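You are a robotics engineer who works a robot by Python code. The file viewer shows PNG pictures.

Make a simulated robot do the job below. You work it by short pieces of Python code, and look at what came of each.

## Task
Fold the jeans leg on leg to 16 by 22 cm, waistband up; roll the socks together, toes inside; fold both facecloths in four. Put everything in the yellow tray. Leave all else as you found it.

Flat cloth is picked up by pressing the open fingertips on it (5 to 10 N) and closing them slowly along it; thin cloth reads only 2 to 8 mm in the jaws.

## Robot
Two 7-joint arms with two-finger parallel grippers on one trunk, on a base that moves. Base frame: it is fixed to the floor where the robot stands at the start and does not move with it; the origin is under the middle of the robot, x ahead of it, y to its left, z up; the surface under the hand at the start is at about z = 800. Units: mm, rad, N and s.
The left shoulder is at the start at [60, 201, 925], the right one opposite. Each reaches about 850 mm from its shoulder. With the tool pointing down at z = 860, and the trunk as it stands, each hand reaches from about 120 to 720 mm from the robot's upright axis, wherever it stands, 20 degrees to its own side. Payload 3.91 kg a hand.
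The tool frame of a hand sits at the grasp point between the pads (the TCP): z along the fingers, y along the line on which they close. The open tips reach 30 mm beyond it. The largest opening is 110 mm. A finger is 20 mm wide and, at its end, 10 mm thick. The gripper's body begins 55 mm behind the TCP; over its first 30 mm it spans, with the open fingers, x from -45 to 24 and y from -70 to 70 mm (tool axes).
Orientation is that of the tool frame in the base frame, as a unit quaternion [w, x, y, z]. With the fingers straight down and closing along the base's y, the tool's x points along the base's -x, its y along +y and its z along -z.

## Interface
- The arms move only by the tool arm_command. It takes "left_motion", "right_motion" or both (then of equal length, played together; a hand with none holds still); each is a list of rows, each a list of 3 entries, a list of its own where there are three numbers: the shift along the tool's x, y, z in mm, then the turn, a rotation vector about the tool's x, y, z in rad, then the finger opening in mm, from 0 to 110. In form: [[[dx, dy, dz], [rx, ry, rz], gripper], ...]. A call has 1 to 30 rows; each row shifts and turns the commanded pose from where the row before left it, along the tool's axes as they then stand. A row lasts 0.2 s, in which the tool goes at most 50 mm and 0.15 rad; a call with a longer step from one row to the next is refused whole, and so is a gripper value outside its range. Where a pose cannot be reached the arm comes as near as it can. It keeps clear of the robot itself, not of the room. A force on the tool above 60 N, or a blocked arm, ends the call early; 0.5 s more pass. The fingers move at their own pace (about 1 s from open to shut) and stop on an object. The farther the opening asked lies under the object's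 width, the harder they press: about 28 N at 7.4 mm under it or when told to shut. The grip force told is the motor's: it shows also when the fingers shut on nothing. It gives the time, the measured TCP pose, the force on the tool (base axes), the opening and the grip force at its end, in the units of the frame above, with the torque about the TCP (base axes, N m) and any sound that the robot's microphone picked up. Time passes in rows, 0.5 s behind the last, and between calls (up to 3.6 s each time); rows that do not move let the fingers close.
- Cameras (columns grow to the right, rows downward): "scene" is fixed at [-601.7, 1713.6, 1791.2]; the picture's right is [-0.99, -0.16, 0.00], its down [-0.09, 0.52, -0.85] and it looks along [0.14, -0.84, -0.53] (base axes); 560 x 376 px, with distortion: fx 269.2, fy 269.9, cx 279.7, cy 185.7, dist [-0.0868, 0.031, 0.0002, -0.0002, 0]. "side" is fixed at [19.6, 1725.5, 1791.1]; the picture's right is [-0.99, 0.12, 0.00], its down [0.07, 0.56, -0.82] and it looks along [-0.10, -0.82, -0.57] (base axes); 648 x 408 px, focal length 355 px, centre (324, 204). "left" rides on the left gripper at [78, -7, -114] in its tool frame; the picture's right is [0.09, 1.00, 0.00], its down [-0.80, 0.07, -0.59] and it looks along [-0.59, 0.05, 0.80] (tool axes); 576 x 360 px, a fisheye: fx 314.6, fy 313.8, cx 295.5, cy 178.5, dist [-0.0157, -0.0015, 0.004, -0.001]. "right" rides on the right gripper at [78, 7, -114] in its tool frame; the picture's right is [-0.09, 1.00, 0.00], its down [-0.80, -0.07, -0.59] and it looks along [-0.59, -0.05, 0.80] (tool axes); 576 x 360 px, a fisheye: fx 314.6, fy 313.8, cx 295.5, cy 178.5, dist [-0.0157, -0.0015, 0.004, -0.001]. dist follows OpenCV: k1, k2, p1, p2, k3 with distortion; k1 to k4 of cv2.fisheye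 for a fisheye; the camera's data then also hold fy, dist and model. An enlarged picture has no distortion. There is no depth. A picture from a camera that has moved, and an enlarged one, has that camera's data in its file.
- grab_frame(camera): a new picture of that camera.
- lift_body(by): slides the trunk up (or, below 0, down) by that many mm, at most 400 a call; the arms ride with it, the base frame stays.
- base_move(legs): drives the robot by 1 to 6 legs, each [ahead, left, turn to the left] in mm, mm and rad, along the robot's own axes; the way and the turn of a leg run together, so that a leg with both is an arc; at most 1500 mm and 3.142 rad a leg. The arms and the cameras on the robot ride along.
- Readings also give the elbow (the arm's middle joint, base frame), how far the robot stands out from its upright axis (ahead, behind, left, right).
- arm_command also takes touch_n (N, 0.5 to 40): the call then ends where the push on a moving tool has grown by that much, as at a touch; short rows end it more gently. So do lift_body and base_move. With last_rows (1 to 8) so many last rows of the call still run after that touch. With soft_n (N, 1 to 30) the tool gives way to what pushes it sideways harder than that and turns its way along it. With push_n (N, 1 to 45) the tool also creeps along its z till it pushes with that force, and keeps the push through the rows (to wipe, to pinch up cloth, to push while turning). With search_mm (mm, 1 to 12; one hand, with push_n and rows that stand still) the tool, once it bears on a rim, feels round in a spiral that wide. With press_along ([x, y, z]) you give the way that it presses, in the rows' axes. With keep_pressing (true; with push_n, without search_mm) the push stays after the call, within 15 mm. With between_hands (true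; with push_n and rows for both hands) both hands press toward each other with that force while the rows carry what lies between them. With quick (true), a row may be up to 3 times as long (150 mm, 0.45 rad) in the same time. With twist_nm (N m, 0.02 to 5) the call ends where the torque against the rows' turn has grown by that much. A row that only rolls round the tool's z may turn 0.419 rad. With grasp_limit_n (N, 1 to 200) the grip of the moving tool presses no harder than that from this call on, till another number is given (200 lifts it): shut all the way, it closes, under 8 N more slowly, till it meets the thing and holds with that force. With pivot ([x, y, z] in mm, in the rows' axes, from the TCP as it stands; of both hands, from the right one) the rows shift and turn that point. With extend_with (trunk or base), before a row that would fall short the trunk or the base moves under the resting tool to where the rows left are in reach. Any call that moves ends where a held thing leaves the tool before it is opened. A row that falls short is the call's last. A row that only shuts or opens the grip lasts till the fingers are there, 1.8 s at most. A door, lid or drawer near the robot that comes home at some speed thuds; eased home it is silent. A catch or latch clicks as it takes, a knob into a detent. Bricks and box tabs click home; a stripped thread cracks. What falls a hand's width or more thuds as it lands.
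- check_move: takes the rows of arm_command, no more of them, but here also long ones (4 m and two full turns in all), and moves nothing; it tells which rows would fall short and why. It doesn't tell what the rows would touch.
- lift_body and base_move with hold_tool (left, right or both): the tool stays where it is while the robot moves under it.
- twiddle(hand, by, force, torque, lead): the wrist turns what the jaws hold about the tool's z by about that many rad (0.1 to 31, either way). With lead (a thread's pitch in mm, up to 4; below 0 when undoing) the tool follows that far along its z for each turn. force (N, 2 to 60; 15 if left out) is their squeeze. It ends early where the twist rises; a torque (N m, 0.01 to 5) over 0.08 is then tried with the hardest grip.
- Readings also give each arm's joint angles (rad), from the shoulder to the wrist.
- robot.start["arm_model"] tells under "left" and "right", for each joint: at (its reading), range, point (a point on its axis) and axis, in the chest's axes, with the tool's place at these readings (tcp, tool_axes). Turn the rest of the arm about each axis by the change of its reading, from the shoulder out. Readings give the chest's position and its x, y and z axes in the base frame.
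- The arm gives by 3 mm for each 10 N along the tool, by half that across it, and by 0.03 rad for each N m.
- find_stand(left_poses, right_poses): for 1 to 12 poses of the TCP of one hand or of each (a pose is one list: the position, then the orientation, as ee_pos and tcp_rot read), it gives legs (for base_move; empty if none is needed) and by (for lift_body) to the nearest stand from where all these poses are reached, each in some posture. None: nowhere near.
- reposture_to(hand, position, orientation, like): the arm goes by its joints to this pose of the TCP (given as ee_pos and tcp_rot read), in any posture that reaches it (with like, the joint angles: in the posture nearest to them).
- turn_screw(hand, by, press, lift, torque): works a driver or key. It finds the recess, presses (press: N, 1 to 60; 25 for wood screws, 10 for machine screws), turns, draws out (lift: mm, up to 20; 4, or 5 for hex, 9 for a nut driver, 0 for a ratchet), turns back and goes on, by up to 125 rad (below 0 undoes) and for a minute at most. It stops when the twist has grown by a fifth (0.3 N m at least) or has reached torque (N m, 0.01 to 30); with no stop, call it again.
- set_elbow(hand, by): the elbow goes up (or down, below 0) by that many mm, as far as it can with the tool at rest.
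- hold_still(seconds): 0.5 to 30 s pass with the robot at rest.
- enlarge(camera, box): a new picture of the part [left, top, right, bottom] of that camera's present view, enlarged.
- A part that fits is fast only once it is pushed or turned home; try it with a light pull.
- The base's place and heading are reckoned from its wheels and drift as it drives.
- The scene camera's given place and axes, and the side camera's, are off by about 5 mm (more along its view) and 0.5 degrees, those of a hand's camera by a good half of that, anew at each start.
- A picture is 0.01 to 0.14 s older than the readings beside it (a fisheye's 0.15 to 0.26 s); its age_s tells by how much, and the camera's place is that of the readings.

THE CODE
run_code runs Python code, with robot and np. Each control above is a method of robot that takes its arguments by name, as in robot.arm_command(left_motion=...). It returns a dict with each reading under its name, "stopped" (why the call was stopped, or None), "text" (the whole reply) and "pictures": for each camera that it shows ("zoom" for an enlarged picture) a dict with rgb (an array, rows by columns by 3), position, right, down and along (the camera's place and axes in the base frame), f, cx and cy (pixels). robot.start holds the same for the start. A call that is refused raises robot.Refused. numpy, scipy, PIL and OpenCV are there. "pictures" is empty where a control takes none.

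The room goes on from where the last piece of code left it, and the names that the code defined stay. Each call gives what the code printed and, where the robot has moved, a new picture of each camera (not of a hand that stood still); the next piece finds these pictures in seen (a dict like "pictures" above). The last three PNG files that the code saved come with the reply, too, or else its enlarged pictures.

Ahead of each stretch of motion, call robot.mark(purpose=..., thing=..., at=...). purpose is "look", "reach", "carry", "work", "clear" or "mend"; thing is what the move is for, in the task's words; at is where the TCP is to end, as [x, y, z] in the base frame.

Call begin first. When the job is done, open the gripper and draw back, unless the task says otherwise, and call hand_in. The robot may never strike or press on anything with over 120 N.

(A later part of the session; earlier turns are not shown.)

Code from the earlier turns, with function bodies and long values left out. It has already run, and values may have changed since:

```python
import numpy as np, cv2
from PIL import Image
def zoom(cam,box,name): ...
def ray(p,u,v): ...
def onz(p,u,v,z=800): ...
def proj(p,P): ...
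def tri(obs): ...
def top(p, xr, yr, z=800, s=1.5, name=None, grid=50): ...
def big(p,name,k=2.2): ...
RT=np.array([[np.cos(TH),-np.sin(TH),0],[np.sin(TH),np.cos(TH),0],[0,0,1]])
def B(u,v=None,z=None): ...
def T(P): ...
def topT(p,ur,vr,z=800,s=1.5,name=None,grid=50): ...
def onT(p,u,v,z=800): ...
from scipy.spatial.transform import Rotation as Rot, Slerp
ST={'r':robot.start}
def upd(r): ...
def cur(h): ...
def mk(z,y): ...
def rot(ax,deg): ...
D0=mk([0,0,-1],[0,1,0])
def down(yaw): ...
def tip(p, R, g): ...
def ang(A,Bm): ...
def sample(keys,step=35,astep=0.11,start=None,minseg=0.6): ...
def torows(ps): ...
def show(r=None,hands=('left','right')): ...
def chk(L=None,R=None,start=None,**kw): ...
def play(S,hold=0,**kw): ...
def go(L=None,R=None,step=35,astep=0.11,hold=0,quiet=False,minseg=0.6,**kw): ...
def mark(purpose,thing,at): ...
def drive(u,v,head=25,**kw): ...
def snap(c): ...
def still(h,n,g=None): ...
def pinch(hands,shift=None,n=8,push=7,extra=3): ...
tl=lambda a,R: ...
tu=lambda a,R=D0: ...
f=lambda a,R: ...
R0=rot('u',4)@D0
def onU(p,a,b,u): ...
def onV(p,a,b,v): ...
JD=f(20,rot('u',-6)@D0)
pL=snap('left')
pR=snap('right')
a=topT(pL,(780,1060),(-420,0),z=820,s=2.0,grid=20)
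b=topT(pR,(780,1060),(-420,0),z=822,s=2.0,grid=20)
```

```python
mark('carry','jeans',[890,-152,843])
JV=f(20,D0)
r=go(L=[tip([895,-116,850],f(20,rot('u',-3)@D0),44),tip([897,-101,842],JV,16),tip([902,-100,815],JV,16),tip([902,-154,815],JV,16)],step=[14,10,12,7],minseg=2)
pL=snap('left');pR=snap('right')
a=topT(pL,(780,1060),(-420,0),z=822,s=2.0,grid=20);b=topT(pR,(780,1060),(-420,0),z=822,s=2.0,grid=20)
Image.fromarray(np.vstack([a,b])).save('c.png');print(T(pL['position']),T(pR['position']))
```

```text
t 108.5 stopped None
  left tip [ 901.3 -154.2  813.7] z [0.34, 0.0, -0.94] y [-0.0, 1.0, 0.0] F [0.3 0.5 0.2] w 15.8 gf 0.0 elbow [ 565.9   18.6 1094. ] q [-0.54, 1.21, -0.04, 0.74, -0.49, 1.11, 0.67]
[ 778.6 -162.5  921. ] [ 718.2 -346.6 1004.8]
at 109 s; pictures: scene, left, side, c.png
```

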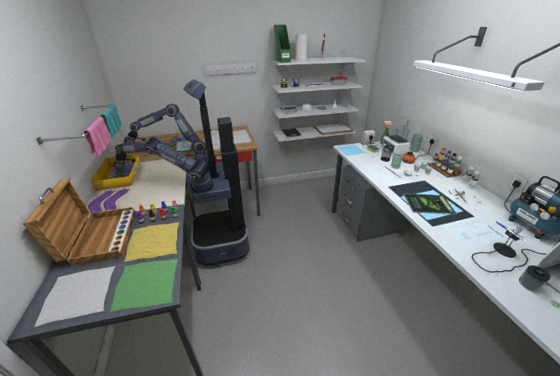

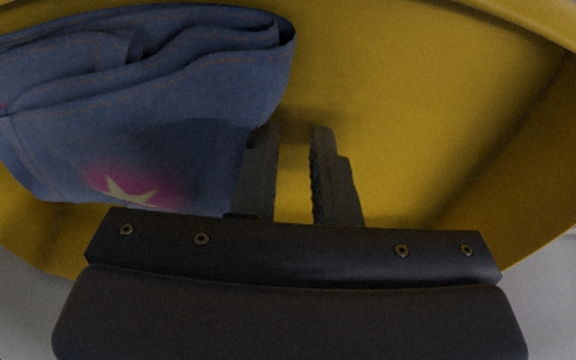

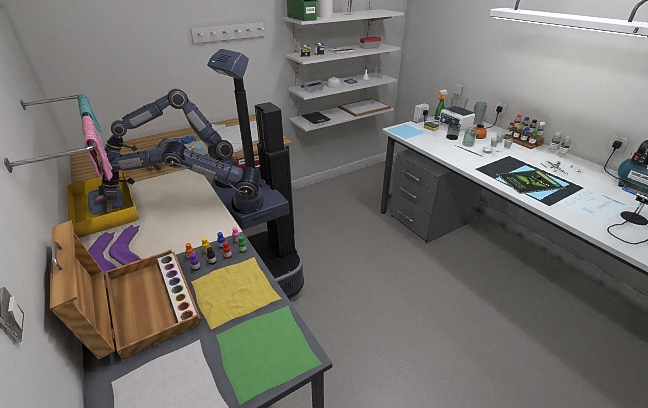

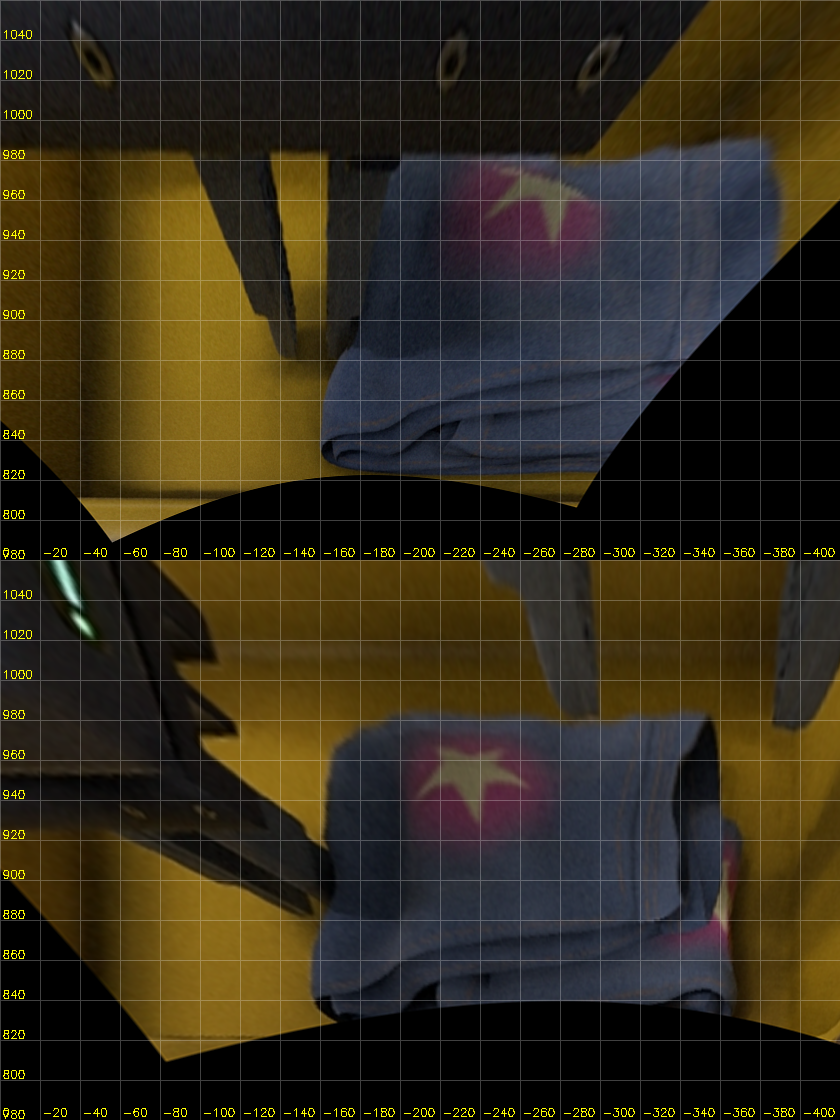

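```python
from scipy.optimize import least_squares
AM=robot.start['arm_model']
def chest():
    r=ST['r'];return T(r['chest position']),RT.T@np.array(r['chest axes']).T
def fk(h,q,ch=None):
    m=AM[h];c,C=ch or chest();R=np.eye(3);t=np.zeros(3);pts=[]
    for i in range(7):
        a=np.array(m['axis'][i]);a=a/np.linalg.norm(a);p=np.array(m['point'][i]);pts.append(R@p+t)
        Ri=Rot.from_rotvec(a*(q[i]-m['at'][i])).as_matrix();t=t+R@(p-Ri@p);R=R@Ri
    return c+C@(R@np.array(m['tcp'])+t), C@R@np.array(m['tool_axes']).T, [c+C@p for p in pts]
def ik(h,p,R,q0,ch=None,w=0.02):
    lo,hi=np.array(AM[h]['range']).T;q0=np.clip(q0,lo+.011,hi-.011)
    def res(q):
        a,b,_=fk(h,q,ch);return np.r_[(a-p)/50,Rot.from_matrix(b@R.T).as_rotvec()*4,w*(q-q0)]
    s=least_squares(res,q0,bounds=(lo+.01,hi-.01));a,b,pts=fk(h,s.x,ch)
    return s.x,np.linalg.norm(a-p),ang(b,R),pts
for h in('left','right'):
    a,b,pts=fk(h,ST['r'][h+'_joint angles']);print(a-cur(h)[0],ang(b,cur(h)[1]),pts[1],pts[3])
# straight-wrist poses of the right arm
for q1 in(-0.6,-0.3,0,0.3):
  for q2 in(0.9,1.2,1.5):
    for q3 in (-1.5,-1.1,-.7):
      for q4 in(1.2,1.6,2.0):
        a,b,pts=fk('right',[q1,q2,q3,q4,0,0,0])
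        if 930<a[2]<1050 and 450<a[0]<720: print([q1,q2,q3,q4],a,np.round(b[:,2],2).tolist(),'elbow',pts[3])
```

```text
[-1.5 -0.8  0.9] 0.0013743341008969452 [296.1 128.2 925.7] [ 567.1   16.6 1094.1]
[-1.4 -1.4  0.9] 0.002264489372516222 [ 295.5 -274.6  925. ] [ 444.  -347.8 1219.8]
[-0.3, 0.9, -1.5, 1.6] [ 710.5 -720.4  944.4] [0.31, -0.86, -0.4] elbow [ 548.7 -273.9 1149. ]
[0.3, 0.9, -1.5, 1.2] [ 565.9 -929.4 1003.9] [0.03, -0.98, -0.18] elbow [ 548.5 -420.8 1095.1]
at 109 s; pictures: none, as the robot has not moved
```

```python
for q1 in(-0.3,0,0.3,0.6,0.9):
  for q2 in(0.6,0.9,1.2,1.5):
    for q3 in (0.6,0.9,1.2,1.5,1.8):
      for q4 in(1.2,1.5,1.8,2.1):
        a,b,pts=fk('right',[q1,q2,q3,q4,0,0,0])
        if 920<a[2]<1060 and 480<a[0]<720 and abs(b[2,2])<.45: print([q1,q2,q3,q4],a,np.round(b[:,2],2).tolist(),'elbow',pts[3])
print(robot.check_move.__doc__)
```

```text
[-0.3, 0.6, 0.6, 1.8] [ 658.7  127.7 1016.3] [0.35, 0.86, -0.37] elbow [ 478.1 -318.1 1206.1]
[-0.3, 0.9, 0.9, 1.8] [530.5 217.9 990.4] [-0.03, 0.95, -0.31] elbow [ 548.7 -273.9 1148.9]
[-0.3, 1.2, 0.9, 1.5] [621.3 272.5 951.9] [0.05, 0.97, -0.23] elbow [ 596.7 -229.8 1071.7]
[-0.3, 1.5, 1.2, 1.2] [675.9 323.8 998.4] [0.11, 0.99, 0.03] elbow [ 617.8 -189.7  981.4]
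[-0.3, 1.5, 1.2, 1.5] [523.7 318.6 972.2] [-0.18, 0.98, -0.02] elbow [ 617.8 -189.7  981.4]
[0, 0.6, 0.9, 2.1] [568.5  85.3 957.7] [0.16, 0.88, -0.44] elbow [ 486.6 -371.  1186.7]
[0, 0.9, 0.9, 1.8] [663.3 132.4 959. ] [0.2, 0.93, -0.32] elbow [ 560.4 -347.3 1122. ]
[0, 1.2, 1.2, 1.5] [ 713.   189.4 1054. ] [0.2, 0.98, 0.03] elbow [ 610.7 -317.2 1039.7]
[0, 1.2, 1.2, 1.8] [ 567.8  196.7 1001.7] [-0.08, 0.99, -0.07] elbow [ 610.7 -317.2 1039.7]
[0, 1.5, 1.2, 1.5] [682.9 231.3 940.1] [0.1, 1.0, -0.01] elbow [ 632.7 -283.2  947.1]
[0, 1.5, 1.2, 1.8] [528.9 223.  930.2] [-0.2, 0.98, -0.03] elbow [ 632.7 -283.2  947.1]
[0.3, 0.6, 1.2, 2.1] [ 588.    58.6 1017.4] [0.21, 0.93, -0.29] elbow [ 478.  -423.9 1167.3]
[0.3, 0.9, 1.2, 1.8] [ 708.1   68.4 1044.3] [0.31, 0.95, -0.1] elbow [ 548.5 -420.8 1095. ]
[0.3, 0.9, 1.2, 2.1] [572.6  80.7 971.2] [0.05, 0.97, -0.24] elbow [ 548.5 -420.8 1095. ]
[0.3, 1.2, 1.2, 1.8] [694.2 101.5 966.7] [0.19, 0.98, -0.08] elbow [ 596.5 -404.5 1007.6]
[0.3, 1.2, 1.2, 2.1] [543.4 104.3 933. ] [-0.1, 0.98, -0.14] elbow [ 596.5 -404.5 1007.6]
[0.3, 1.5, 1.5, 1.8] [ 657.   120.6 1048.6] [0.08, 0.96, 0.26] elbow [ 617.5 -376.7  912.8]
[0.3, 1.5, 1.5, 2.1] [ 503.1  111.5 1038.8] [-0.22, 0.94, 0.24] elbow [ 617.5 -376.7  912.8]
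[0.6, 0.6, 1.2, 2.1] [676.8 -37.  982.3] [0.43, 0.84, -0.32] elbow [ 453.1 -472.1 1149.6]
[0.6, 0.9, 1.2, 2.1] [663.5 -10.8 937.5] [0.29, 0.92, -0.26] elbow [ 514.  -487.6 1070.5]
[0.6, 0.9, 1.5, 2.1] [ 613.4   19.7 1057.3] [0.19, 0.98, -0.03] elbow [ 514.  -487.6 1070.5]
[0.6, 1.2, 1.5, 2.1] [ 616.    26.4 1033.6] [0.12, 0.99, 0.11] elbow [ 555.4 -484.1  978.4]
[0.6, 1.5, 1.5, 2.1] [ 612.5   37.1 1011.4] [0.08, 0.96, 0.25] elbow [ 573.6 -461.8  881.6]
[0.9, 0.6, 1.5, 2.1] [ 687.9  -82.1 1044. ] [0.53, 0.83, -0.18] elbow [ 414.2 -511.2 1135.3]
[0.9, 0.9, 1.5, 2.1] [ 694.3  -82.  1020. ] [0.45, 0.89, -0.06] elbow [ 460.  -541.9 1050.6]
[0.9, 1.2, 1.5, 2.1] [696.3 -75.8 996. ] [0.4, 0.91, 0.08] elbow [ 491.1 -548.6  954.7]
[0.9, 1.5, 1.5, 2.1] [693.6 -64.3 974.1] [0.37, 0.9, 0.23] elbow [ 504.8 -530.9  856.2]
None
at 109 s; pictures: none, as the robot has not moved
```

```python
for qq in ([0,0.6,0.9,2.1],[0.3,0.9,1.2,2.1],[-0.3,0.6,0.6,1.8]):
    a,b,pts=fk('right',qq+[0,0,0])
    print(qq,a,np.round(b,2).T.tolist())
    for sg in(1,-1):
        p0=cur('right');mid=(np.array([650,-200,1000.]),Slerp([0,1],Rot.from_matrix([p0[1],b]))(0.4).as_matrix(),40)
        rows=torows([p0,mid,(a,b,40)])+[[[0,0,0],[0,0,sg*0.4],40]]*24
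        try:
            r=robot.check_move(right_motion=rows);print(sg,r['text'][:420])
        except Exception as e: print(e)
```

```text
[0, 0.6, 0.9, 2.1] [568.5  85.3 957.7] [[-0.75, -0.19, -0.64], [-0.65, 0.43, 0.63], [0.16, 0.88, -0.44]]
1 right hand would fall short: row 2, 3, 4, 5, 6, 7, 8, 9, 10, 11, 12, 13, 14, 15, 16, 17, 18, 19, 20, 21, 22, 23, 24, 25, 26 (row 2: the arm would meet the other arm; short by 117.0 mm and 0.244 rad; the last pose is in reach with the trunk moved by 50.0 mm; with extend_with the robot looks for a place from which the rows are in reach)
-1 right hand would fall short: row 2, 3, 4, 5, 6, 7, 8, 9, 10, 11, 12, 13, 14, 15, 16, 17, 18, 19, 20, 21, 22, 23, 24, 25, 26 (row 2: the arm would meet the other arm; short by 117.0 mm and 0.244 rad; the last pose is in reach with the trunk moved by 50.0 mm; with extend_with the robot looks for a place from which the rows are in reach)
[0.3, 0.9, 1.2, 2.1] [572.6  80.7 971.2] [[-0.89, -0.07, -0.44], [-0.45, 0.23, 0.86], [0.05, 0.97, -0.24]]
1 right hand would fall short: row 2, 3, 4, 5, 6, 7, 8, 9, 10, 11, 12, 13, 14, 15, 16, 17, 18, 19, 20, 21, 22, 23, 24, 25, 26 (row 2: the arm would meet the other arm; short by 104.0 mm and 0.279 rad; the last pose is in reach with the trunk moved by 50.0 mm; with extend_with the robot looks for a place from which the rows are in reach)
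-1 right hand would fall short: row 2, 3, 4, 5, 6, 7, 8, 9, 10, 11, 12, 13, 14, 15, 16, 17, 18, 19, 20, 21, 22, 23, 24, 25, 26 (row 2: the arm would meet the other arm; short by 104.0 mm and 0.279 rad; the last pose is in reach with the trunk moved by 50.0 mm; with extend_with the robot looks for a place from which the rows are in reach)
[-0.3, 0.6, 0.6, 1.8] [ 658.7  127.7 1016.3] [[-0.64, -0.07, -0.77], [-0.69, 0.5, 0.52], [0.35, 0.86, -0.37]]
1 right hand would fall short: row 2, 3, 4, 5, 6, 7, 8, 9, 10, 11, 12, 13, 14, 15, 16, 17, 18, 19, 20, 21, 22, 23, 24, 25, 26 (row 2: the arm would meet the other arm; short by 208.0 mm and 0.384 rad; the last pose is in reach with the trunk moved by 100.0 mm; with extend_with the robot looks for a place from which the rows are in reach)
-1 right hand would fall short: row 2, 3, 4, 5, 6, 7, 8, 9, 10, 11, 12, 13, 14, 15, 16, 17, 18, 19, 20, 21, 22, 23, 24, 25, 26 (row 2: the arm would meet the other arm; short by 208.0 mm and 0.384 rad; the last pose is in reach with the trunk moved by 100.0 mm; with extend_with the robot looks for a place from which the rows are in reach)
at 109 s; pictures: scene, side
```

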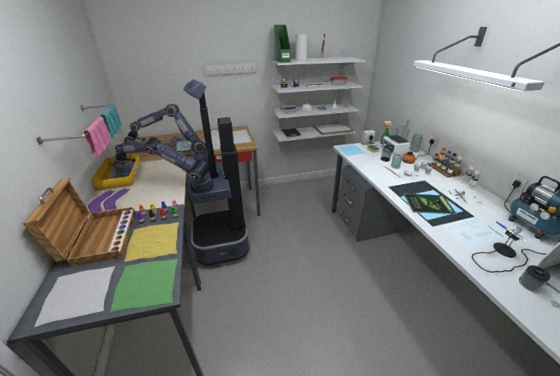

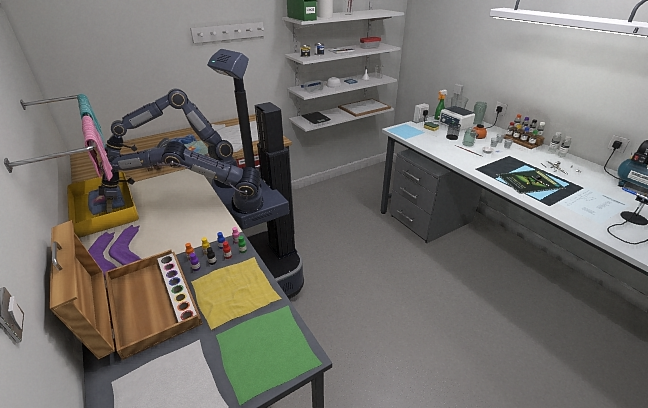

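```python
l0=cur('left');Lr=torows([l0,(np.array([700,300,1050.]),l0[1],40),(np.array([600,450,1100.]),l0[1],40)])+[[[0,0,0],[0,0,0],40]]*24
for qq in ([0,0.6,0.9,2.1],[0.3,0.9,1.2,2.1],[-0.3,0.6,0.6,1.8]):
    a,b,pts=fk('right',qq+[0,0,0])
    for sg in(1,-1):
        p0=cur('right');mid=(np.array([650,-250,1000.]),Slerp([0,1],Rot.from_matrix([p0[1],b]))(0.4).as_matrix(),40)
        rows=torows([p0,mid,(a,b,40)])+[[[0,0,0],[0,0,sg*0.4],40]]*24
        try:
            r=robot.check_move(right_motion=rows,left_motion=Lr);print(qq,sg,r['text'][:330])
        except Exception as e: print(e)
```

```text
[0, 0.6, 0.9, 2.1] 1 right hand would fall short: row 17, 18, 19, 20, 21, 22, 23, 24, 25 (row 17: joint 5, 7 at its end (1 is at the shoulder); short by 1.0 mm and 0.122 rad; the last pose is in reach with the trunk moved by 50.0 mm; with extend_with the robot looks for a place from which the rows are in reach)
[0, 0.6, 0.9, 2.1] -1 right hand would fall short: row 17, 18, 19, 20, 21, 22, 23, 24, 25 (row 17: joint 5, 7 at its end (1 is at the shoulder); short by 1.0 mm and 0.122 rad; the last pose is in reach with the trunk moved by 50.0 mm; with extend_with the robot looks for a place from which the rows are in reach)
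[0.3, 0.9, 1.2, 2.1] 1 right hand would fall short: row 17, 18, 19, 20, 21, 22, 23, 24, 25 (row 17: joint 5, 7 at its end (1 is at the shoulder); short by 1.0 mm and 0.122 rad; the last pose is in reach with the trunk moved by 50.0 mm; with extend_with the robot looks for a place from which the rows are in reach)
[0.3, 0.9, 1.2, 2.1] -1 right hand would fall short: row 17, 18, 19, 20, 21, 22, 23, 24, 25 (row 17: joint 5, 7 at its end (1 is at the shoulder); short by 1.0 mm and 0.122 rad; the last pose is in reach with the trunk moved by 50.0 mm; with extend_with the robot looks for a place from which the rows are in reach)
[-0.3, 0.6, 0.6, 1.8] 1 right hand would fall short: row 16, 17, 18, 19, 20, 21, 22, 23, 24 (row 16: joint 2, 7 at its end (1 is at the shoulder); short by 2.0 mm and 0.157 rad; the last pose is in reach with the trunk moved by 100.0 mm; with extend_with the robot looks for a place from which the rows are in reach)
[-0.3, 0.6, 0.6, 1.8] -1 right hand would fall short: row 17, 18, 19, 20, 21, 22, 23, 24, 25 (row 17: joint 5, 7 at its end (1 is at the shoulder); short by 1.0 mm and 0.122 rad; the last pose is in reach with the trunk moved by 100.0 mm; with extend_with the robot looks for a place from which the rows are in reach)
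at 109 s; pictures: scene, side
```

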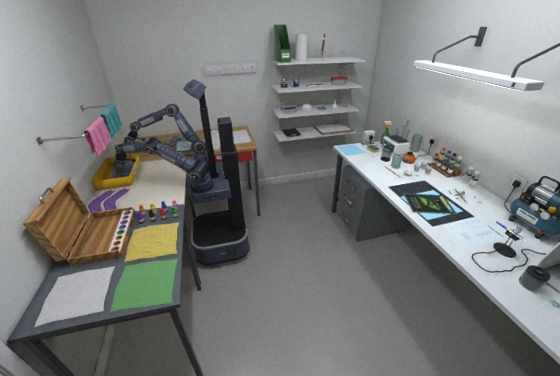

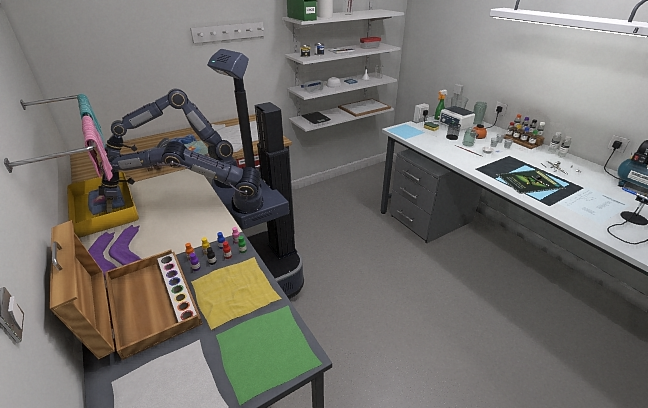

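```python
mark('reach','socks',[915,250,830])
SK=f(29,D0)
Lk=[tip([899,-146,850],f(22,D0),20),tip([880,-120,905],f(28,D0),28),tip([865,60,925],f(30,D0),36),tip([885,245,880],SK,40)]
Rk=[tip([850,-340,920],f(30,R0),42),tip([845,-310,922],f(30,R0),42),tip([850,-130,928],f(30,D0),40),tip([872,62,895],SK,40)]
chk(L=Lk+[tip([935,250,803],SK,40)],R=Rk+[tip([925,65,803],SK,40)])
r=go(L=Lk,R=Rk,step=[16,25,38,32])
pL=snap('left');pR=snap('right')
a=topT(pL,(760,1060),(-40,400),z=806,s=2.0,grid=20);b=topT(pR,(760,1060),(-40,400),z=806,s=2.0,grid=20)
Image.fromarray(np.vstack([a,b])).save('c.png');big(pL,'a.png',2);big(pR,'b.png',2)
```

```text
17 rows: every row is in reach
t 113.1 stopped None
  left tip [886.8 244.9 879.3] z [0.48, -0.0, -0.88] y [0.01, 1.0, -0.0] F [ 0.1 -0.2  0. ] w 40.6 gf 0.0 elbow [ 475.2  242.9 1188. ] q [0.09, 0.56, -0.03, 1.31, -0.34, 0.74, -0.02]
  right tip [871.6  62.2 893.1] z [0.49, -0.0, -0.87] y [0.0, 1.0, -0.0] F [-0.1 -0.5 -0.3] w 40.8 gf 0.0 elbow [ 496.4 -109.  1141. ] q [-0.85, 1.12, -0.43, 0.83, -0.23, 1.02, 0.7]
at 113 s; pictures: scene, right, left, side, c.png, a.png, b.png
```

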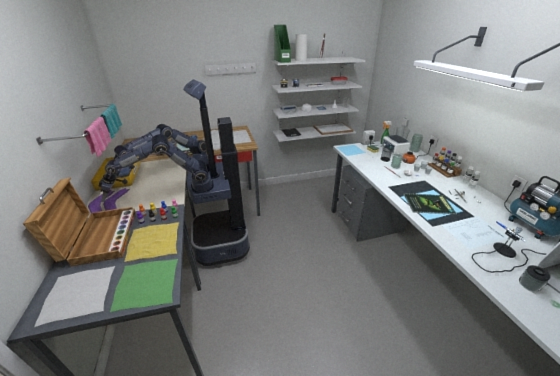

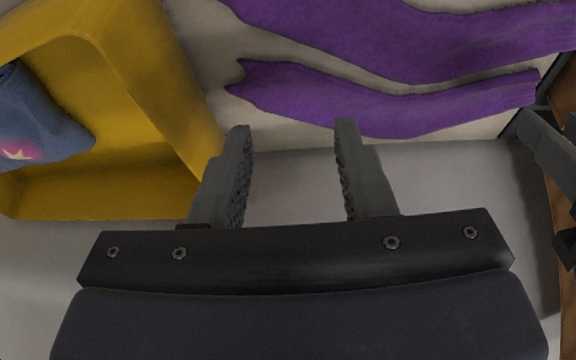

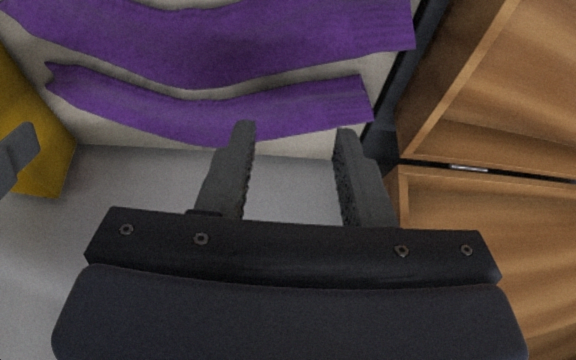

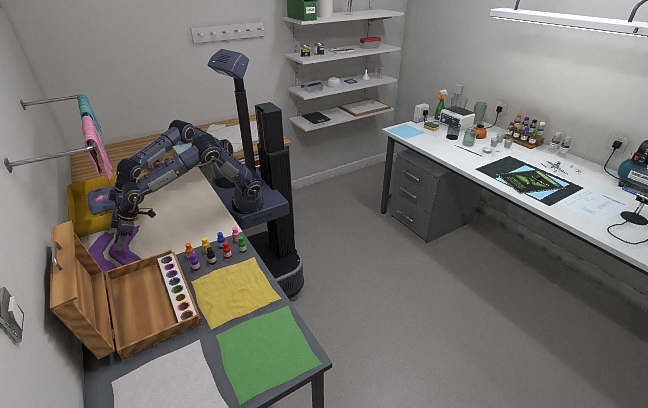

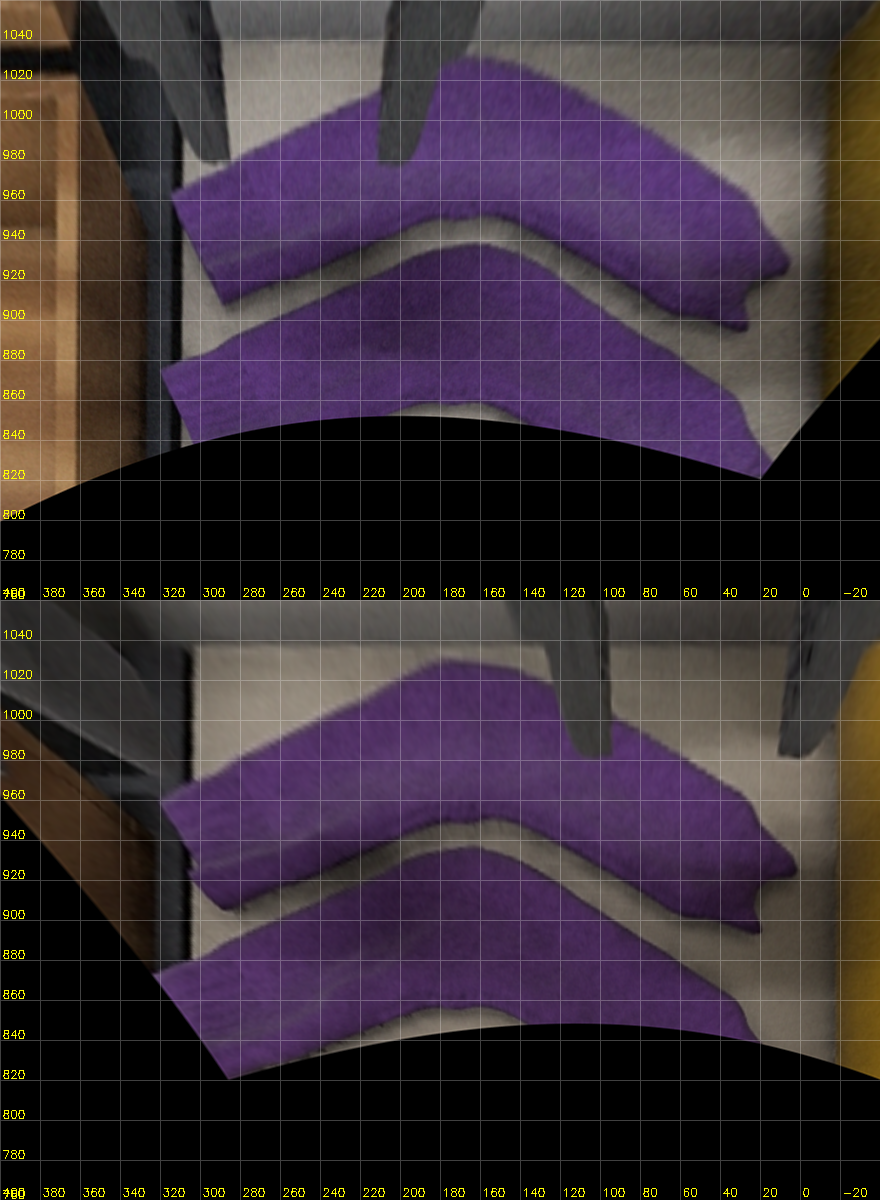

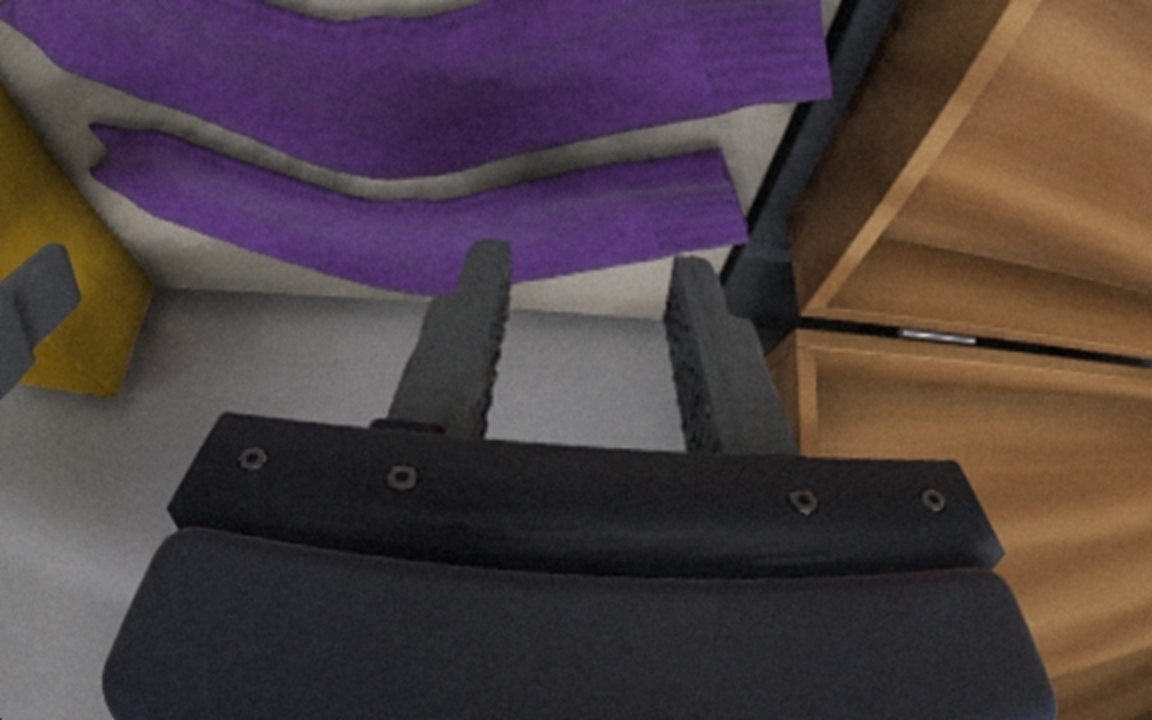

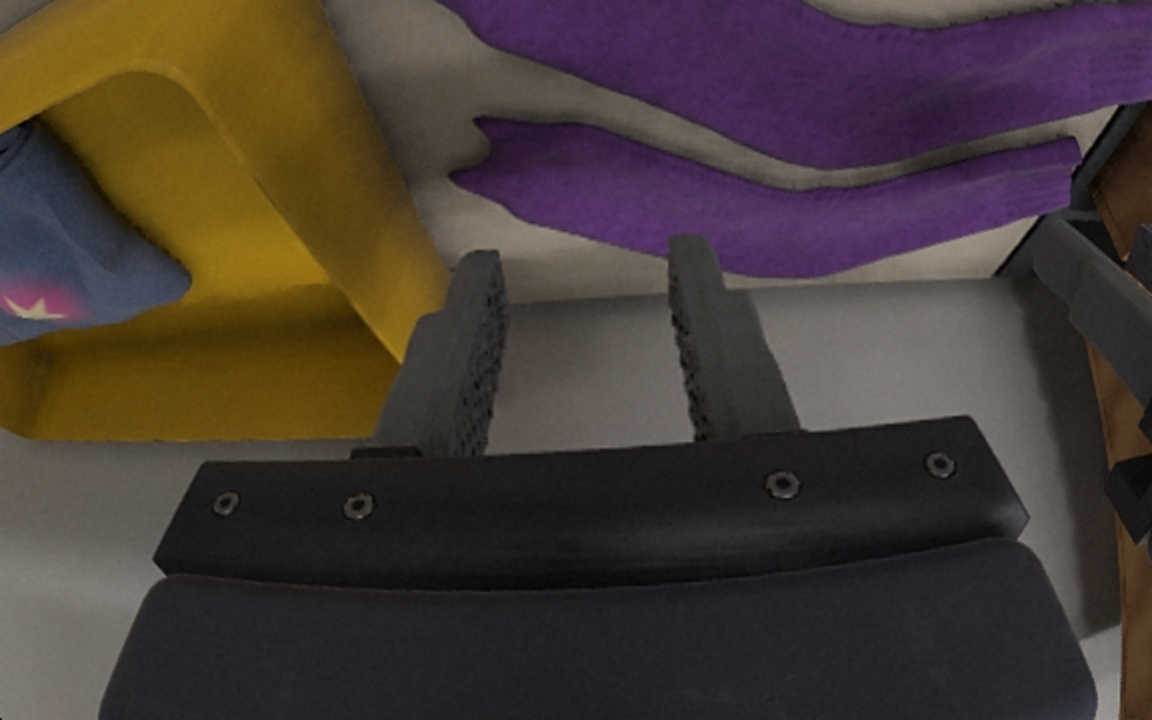

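```python
SKR=f(36,D0)
r=go(L=[tip([940,247,845],SK,38),tip([958,247,814],SK,38)],R=[tip([925,72,850],SKR,38),tip([946,74,815],SKR,38)],step=[26,16])
r=upd(robot.arm_command(left_motion=still('left',7),right_motion=still('right',7),push_n=7));show(r)
pL=snap('left');pR=snap('right');big(pL,'a.png',2);big(pR,'b.png',2)
```

```text
t 114.7 stopped None
  left tip [958.  247.1 814.3] z [0.48, -0.0, -0.88] y [-0.0, 1.0, -0.0] F [-0.2 -0.5  0. ] w 37.6 gf 0.0 elbow [ 546.4  239.5 1122. ] q [0.14, 0.85, 0.0, 1.02, -0.35, 0.74, -0.03]
  right tip [946.6  74.2 814.3] z [0.59, 0.0, -0.81] y [-0.0, 1.0, 0.0] F [-0.4 -0.9  0.4] w 37.8 gf 0.1 elbow [ 542.8  -87.6 1060. ] q [-0.73, 1.38, -0.45, 0.59, -0.25, 0.88, 0.72]
t 116.2 stopped None
  left tip [964.2 247.5 807.2] z [0.49, 0.0, -0.87] y [-0.0, 1.0, -0.0] F [-0.9 -0.2  6.8] w 37.4 gf 0.0 elbow [ 551.8  239.2 1115. ] q [0.14, 0.88, 0.0, 1.0, -0.35, 0.73, -0.03]
  right tip [953.5  74.3 807.7] z [0.59, 0.0, -0.8] y [-0.0, 1.0, -0.0] F [-1.2 -1.3  6.2] w 37.8 gf 0.1 elbow [ 549.5  -87.4 1047. ] q [-0.7, 1.42, -0.45, 0.53, -0.25, 0.89, 0.71]
at 116 s; pictures: scene, right, left, side, a.png, b.png
```

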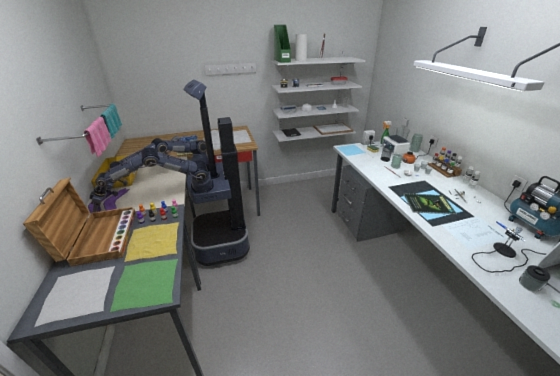

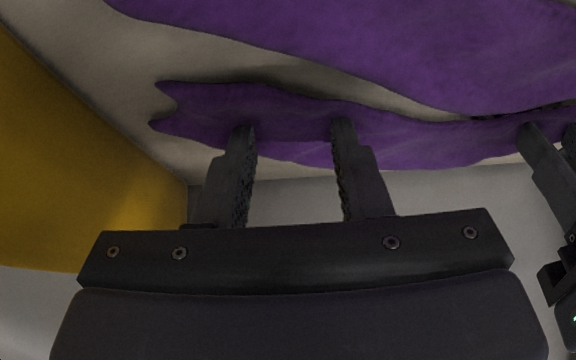

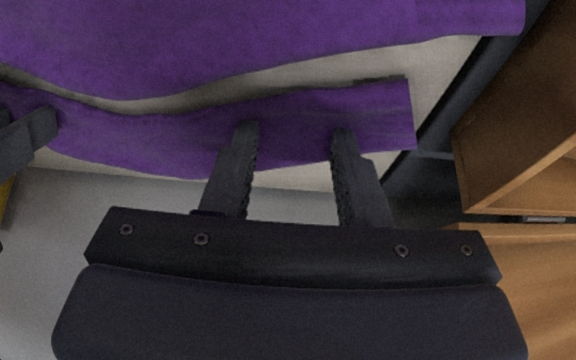

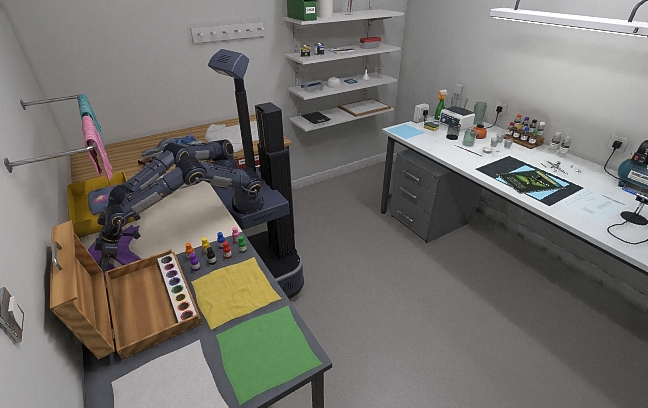

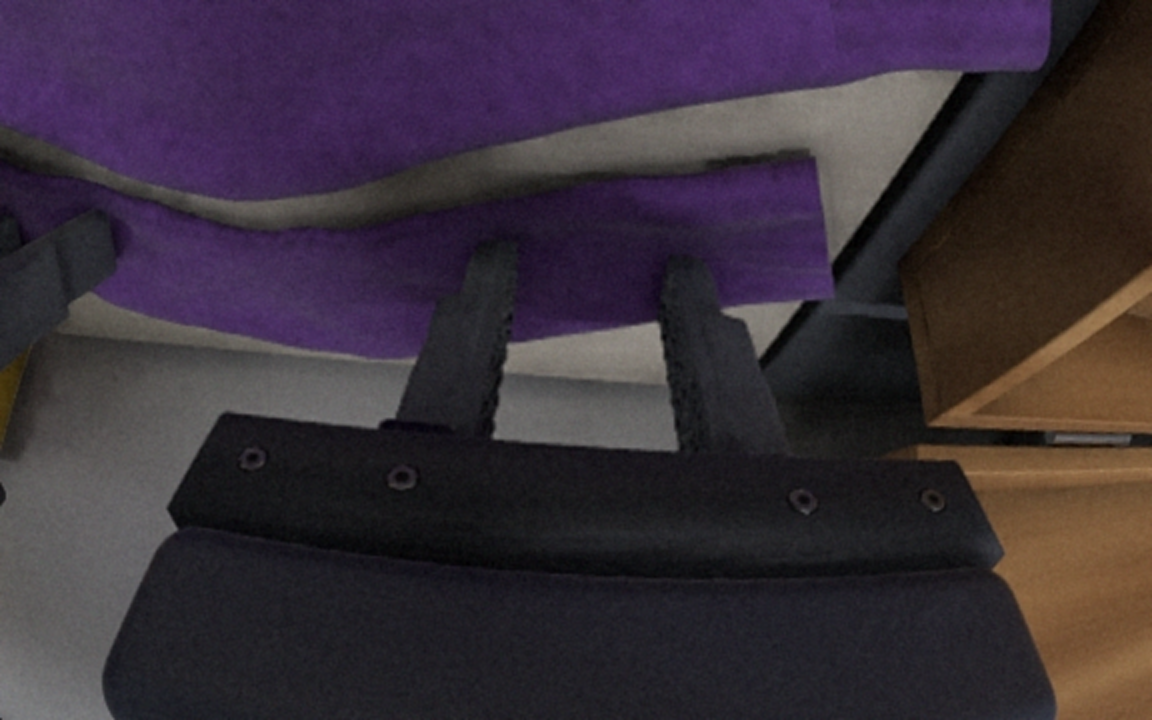

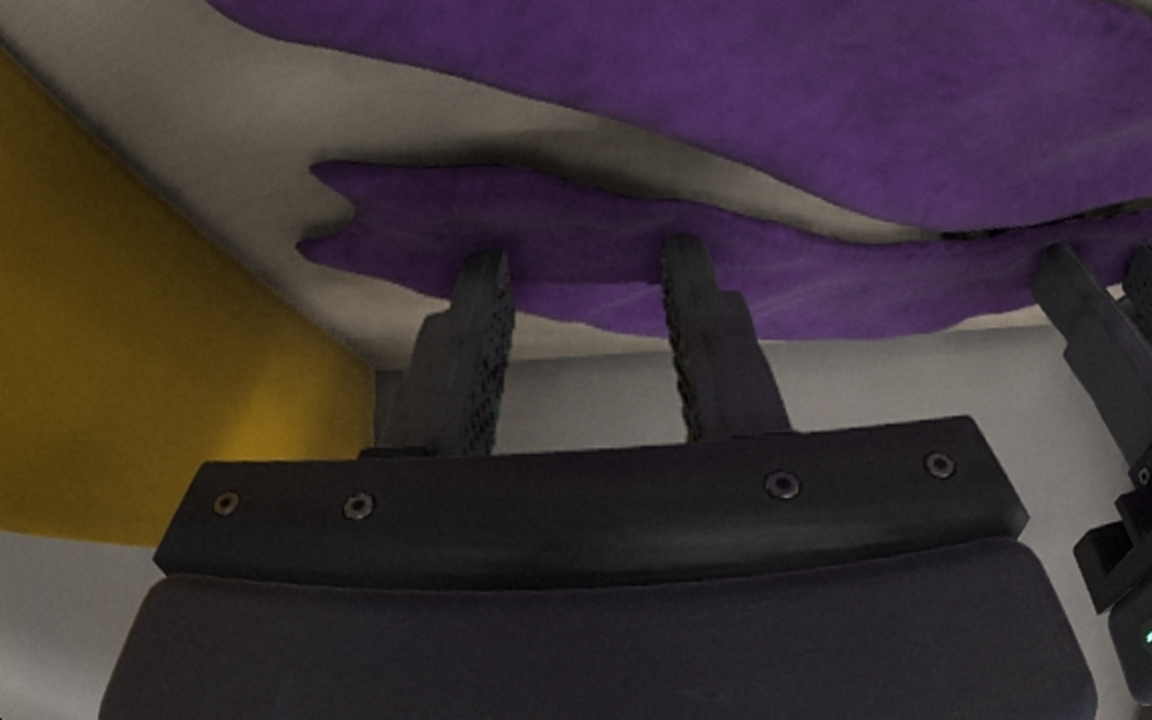

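```python
r=pinch(['left','right'],{'left':[0,-9,0],'right':[0,9,0]},n=7,extra=3)
pL=snap('left');pR=snap('right');big(pL,'a.png',1.6);big(pR,'b.png',1.6)
if r['left_gripper_width']>2.2 and r['right_gripper_width']>2.2:
    mark('carry','socks',[860,245,845])
    r=go(L=[tip([955,240,848],SK,0),tip([905,243,858],SK,0),tip([876,245,838],SK,0)],R=[tip([943,84,850],SKR,0),tip([890,87,860],SKR,0),tip([858,89,840],SKR,0)],step=16)
    pL=snap('left');pR=snap('right');big(pL,'a.png',2);big(pR,'b.png',2);zoom('side',[70,205,160,280],'c.png')
```

```text
t 118.6 stopped None
  left tip [965.1 238.6 807.1] z [0.49, 0.01, -0.87] y [-0.0, 1.0, 0.0] F [-0.   0.9  6.9] w 2.9 gf 28.2 elbow [ 553.3  233.  1116. ] q [0.12, 0.88, -0.01, 1.0, -0.36, 0.72, -0.0]
  right tip [956.2  83.5 807.6] z [0.6, 0.0, -0.8] y [-0.0, 1.0, 0.0] F [-0.5 -1.4  8.8] w 3.4 gf 28.0 elbow [ 552.6  -83.3 1033. ] q [-0.7, 1.46, -0.44, 0.45, -0.25, 0.93, 0.72]
t 120.9 stopped None
  left tip [875.4 245.6 834.2] z [0.48, -0.01, -0.88] y [0.0, 1.0, -0.01] F [-0.1 -0.6  0.1] w 2.9 gf 28.1 elbow [ 480.4  249.3 1181. ] q [0.13, 0.59, -0.03, 1.42, -0.37, 0.61, 0.01]
  right tip [857.3  88.3 835.5] z [0.58, -0.0, -0.82] y [0.0, 1.0, -0.0] F [ 0.  -0.7 -0.5] w 3.4 gf 28.3 elbow [ 475.5  -78.3 1133. ] q [-0.96, 1.18, -0.5, 1.03, -0.29, 0.76, 0.88]
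at 121 s; pictures: scene, right, left, side, a.png, b.png, c.png
```

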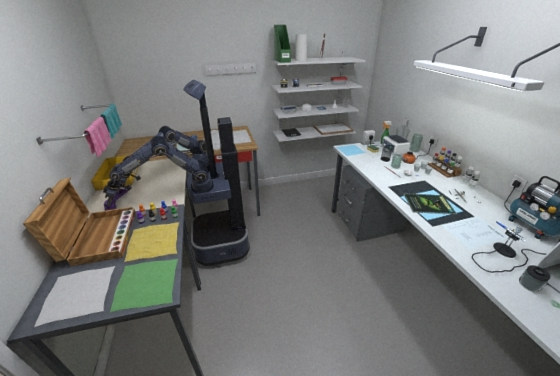

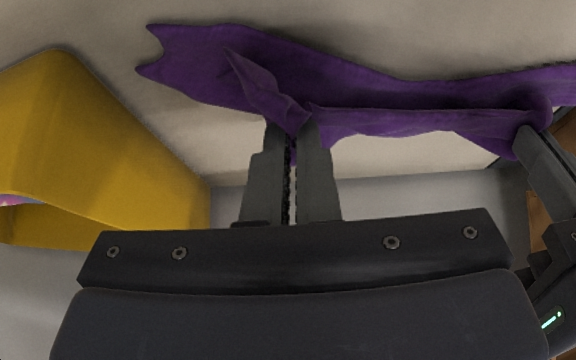

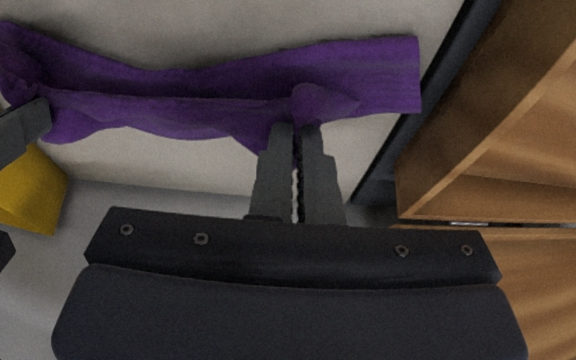

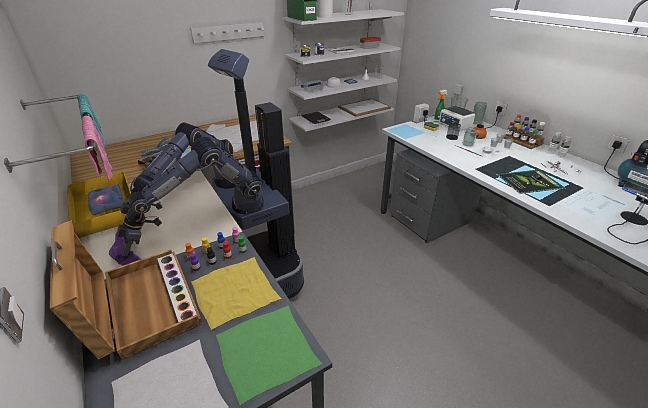

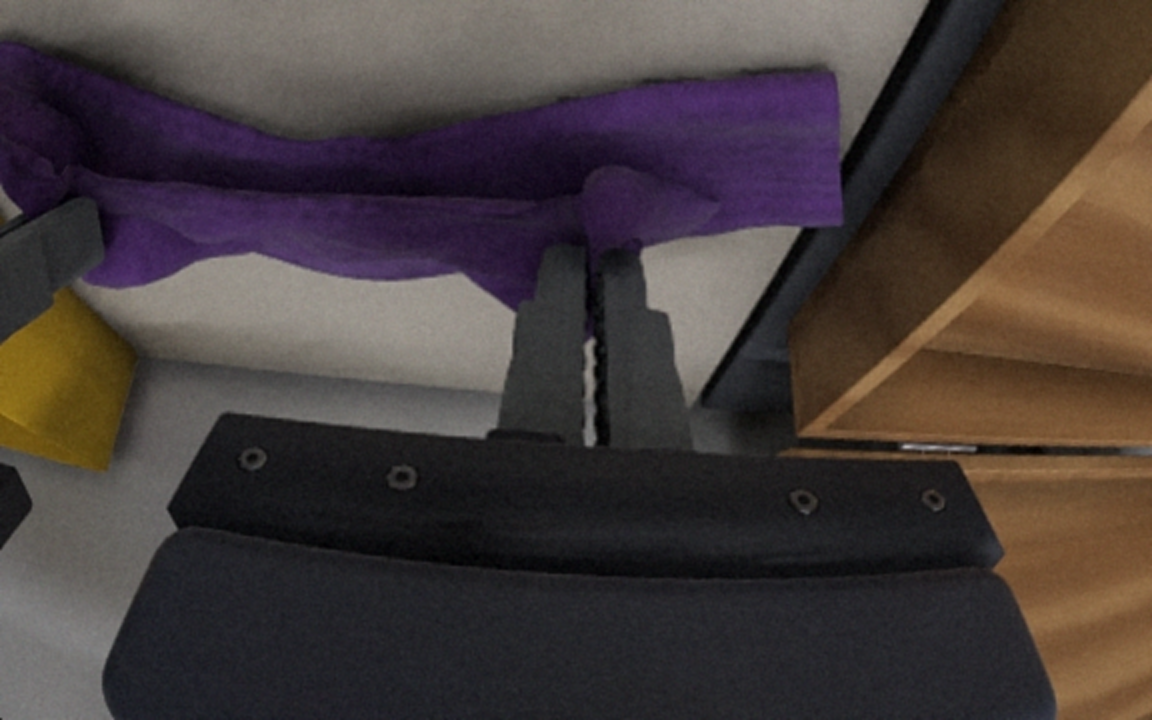

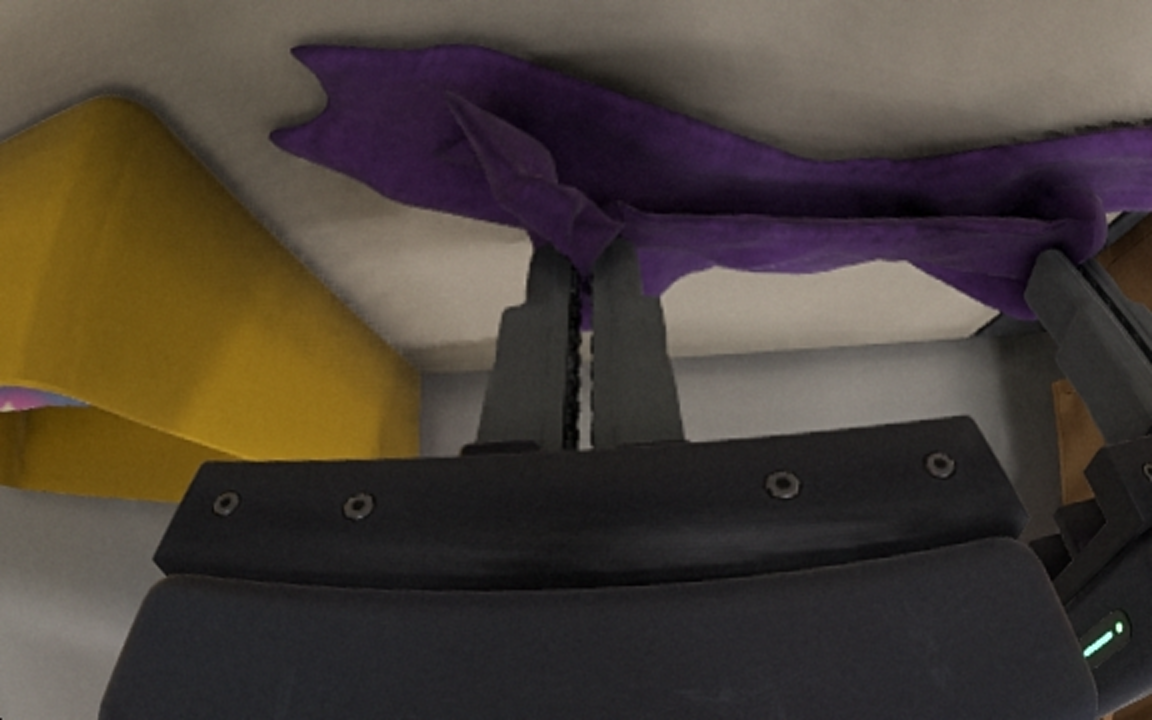

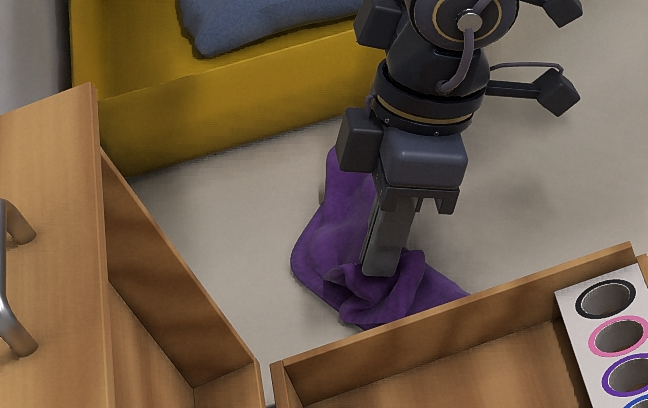

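```python
r=go(L=[tip([873,244,815],SK,0),tip([873,256,812],SK,44)],R=[tip([856,89,816],SKR,0),tip([854,75,813],SKR,44)],step=[8,2.5])
pL=snap('left');pR=snap('right');big(pL,'a.png',2);big(pR,'b.png',2);zoom('side',[70,205,160,280],'c.png')
```

```text
t 123.3 stopped None
  left tip [873.  255.1 811.7] z [0.49, 0.01, -0.87] y [-0.0, 1.0, 0.0] F [ 0.4 -0.6  0.3] w 43.8 gf 0.0 elbow [ 486.1  252.2 1175. ] q [0.15, 0.61, -0.04, 1.45, -0.38, 0.53, 0.01]
  right tip [854.2  75.1 813.3] z [0.58, -0.0, -0.81] y [0.0, 1.0, -0.0] F [-0.3 -0.9  0.5] w 44.5 gf 0.0 elbow [ 473.7  -77.4 1134. ] q [-0.96, 1.18, -0.52, 1.12, -0.3, 0.67, 0.9]
at 123 s; pictures: scene, right, left, side, a.png, b.png, c.png
```

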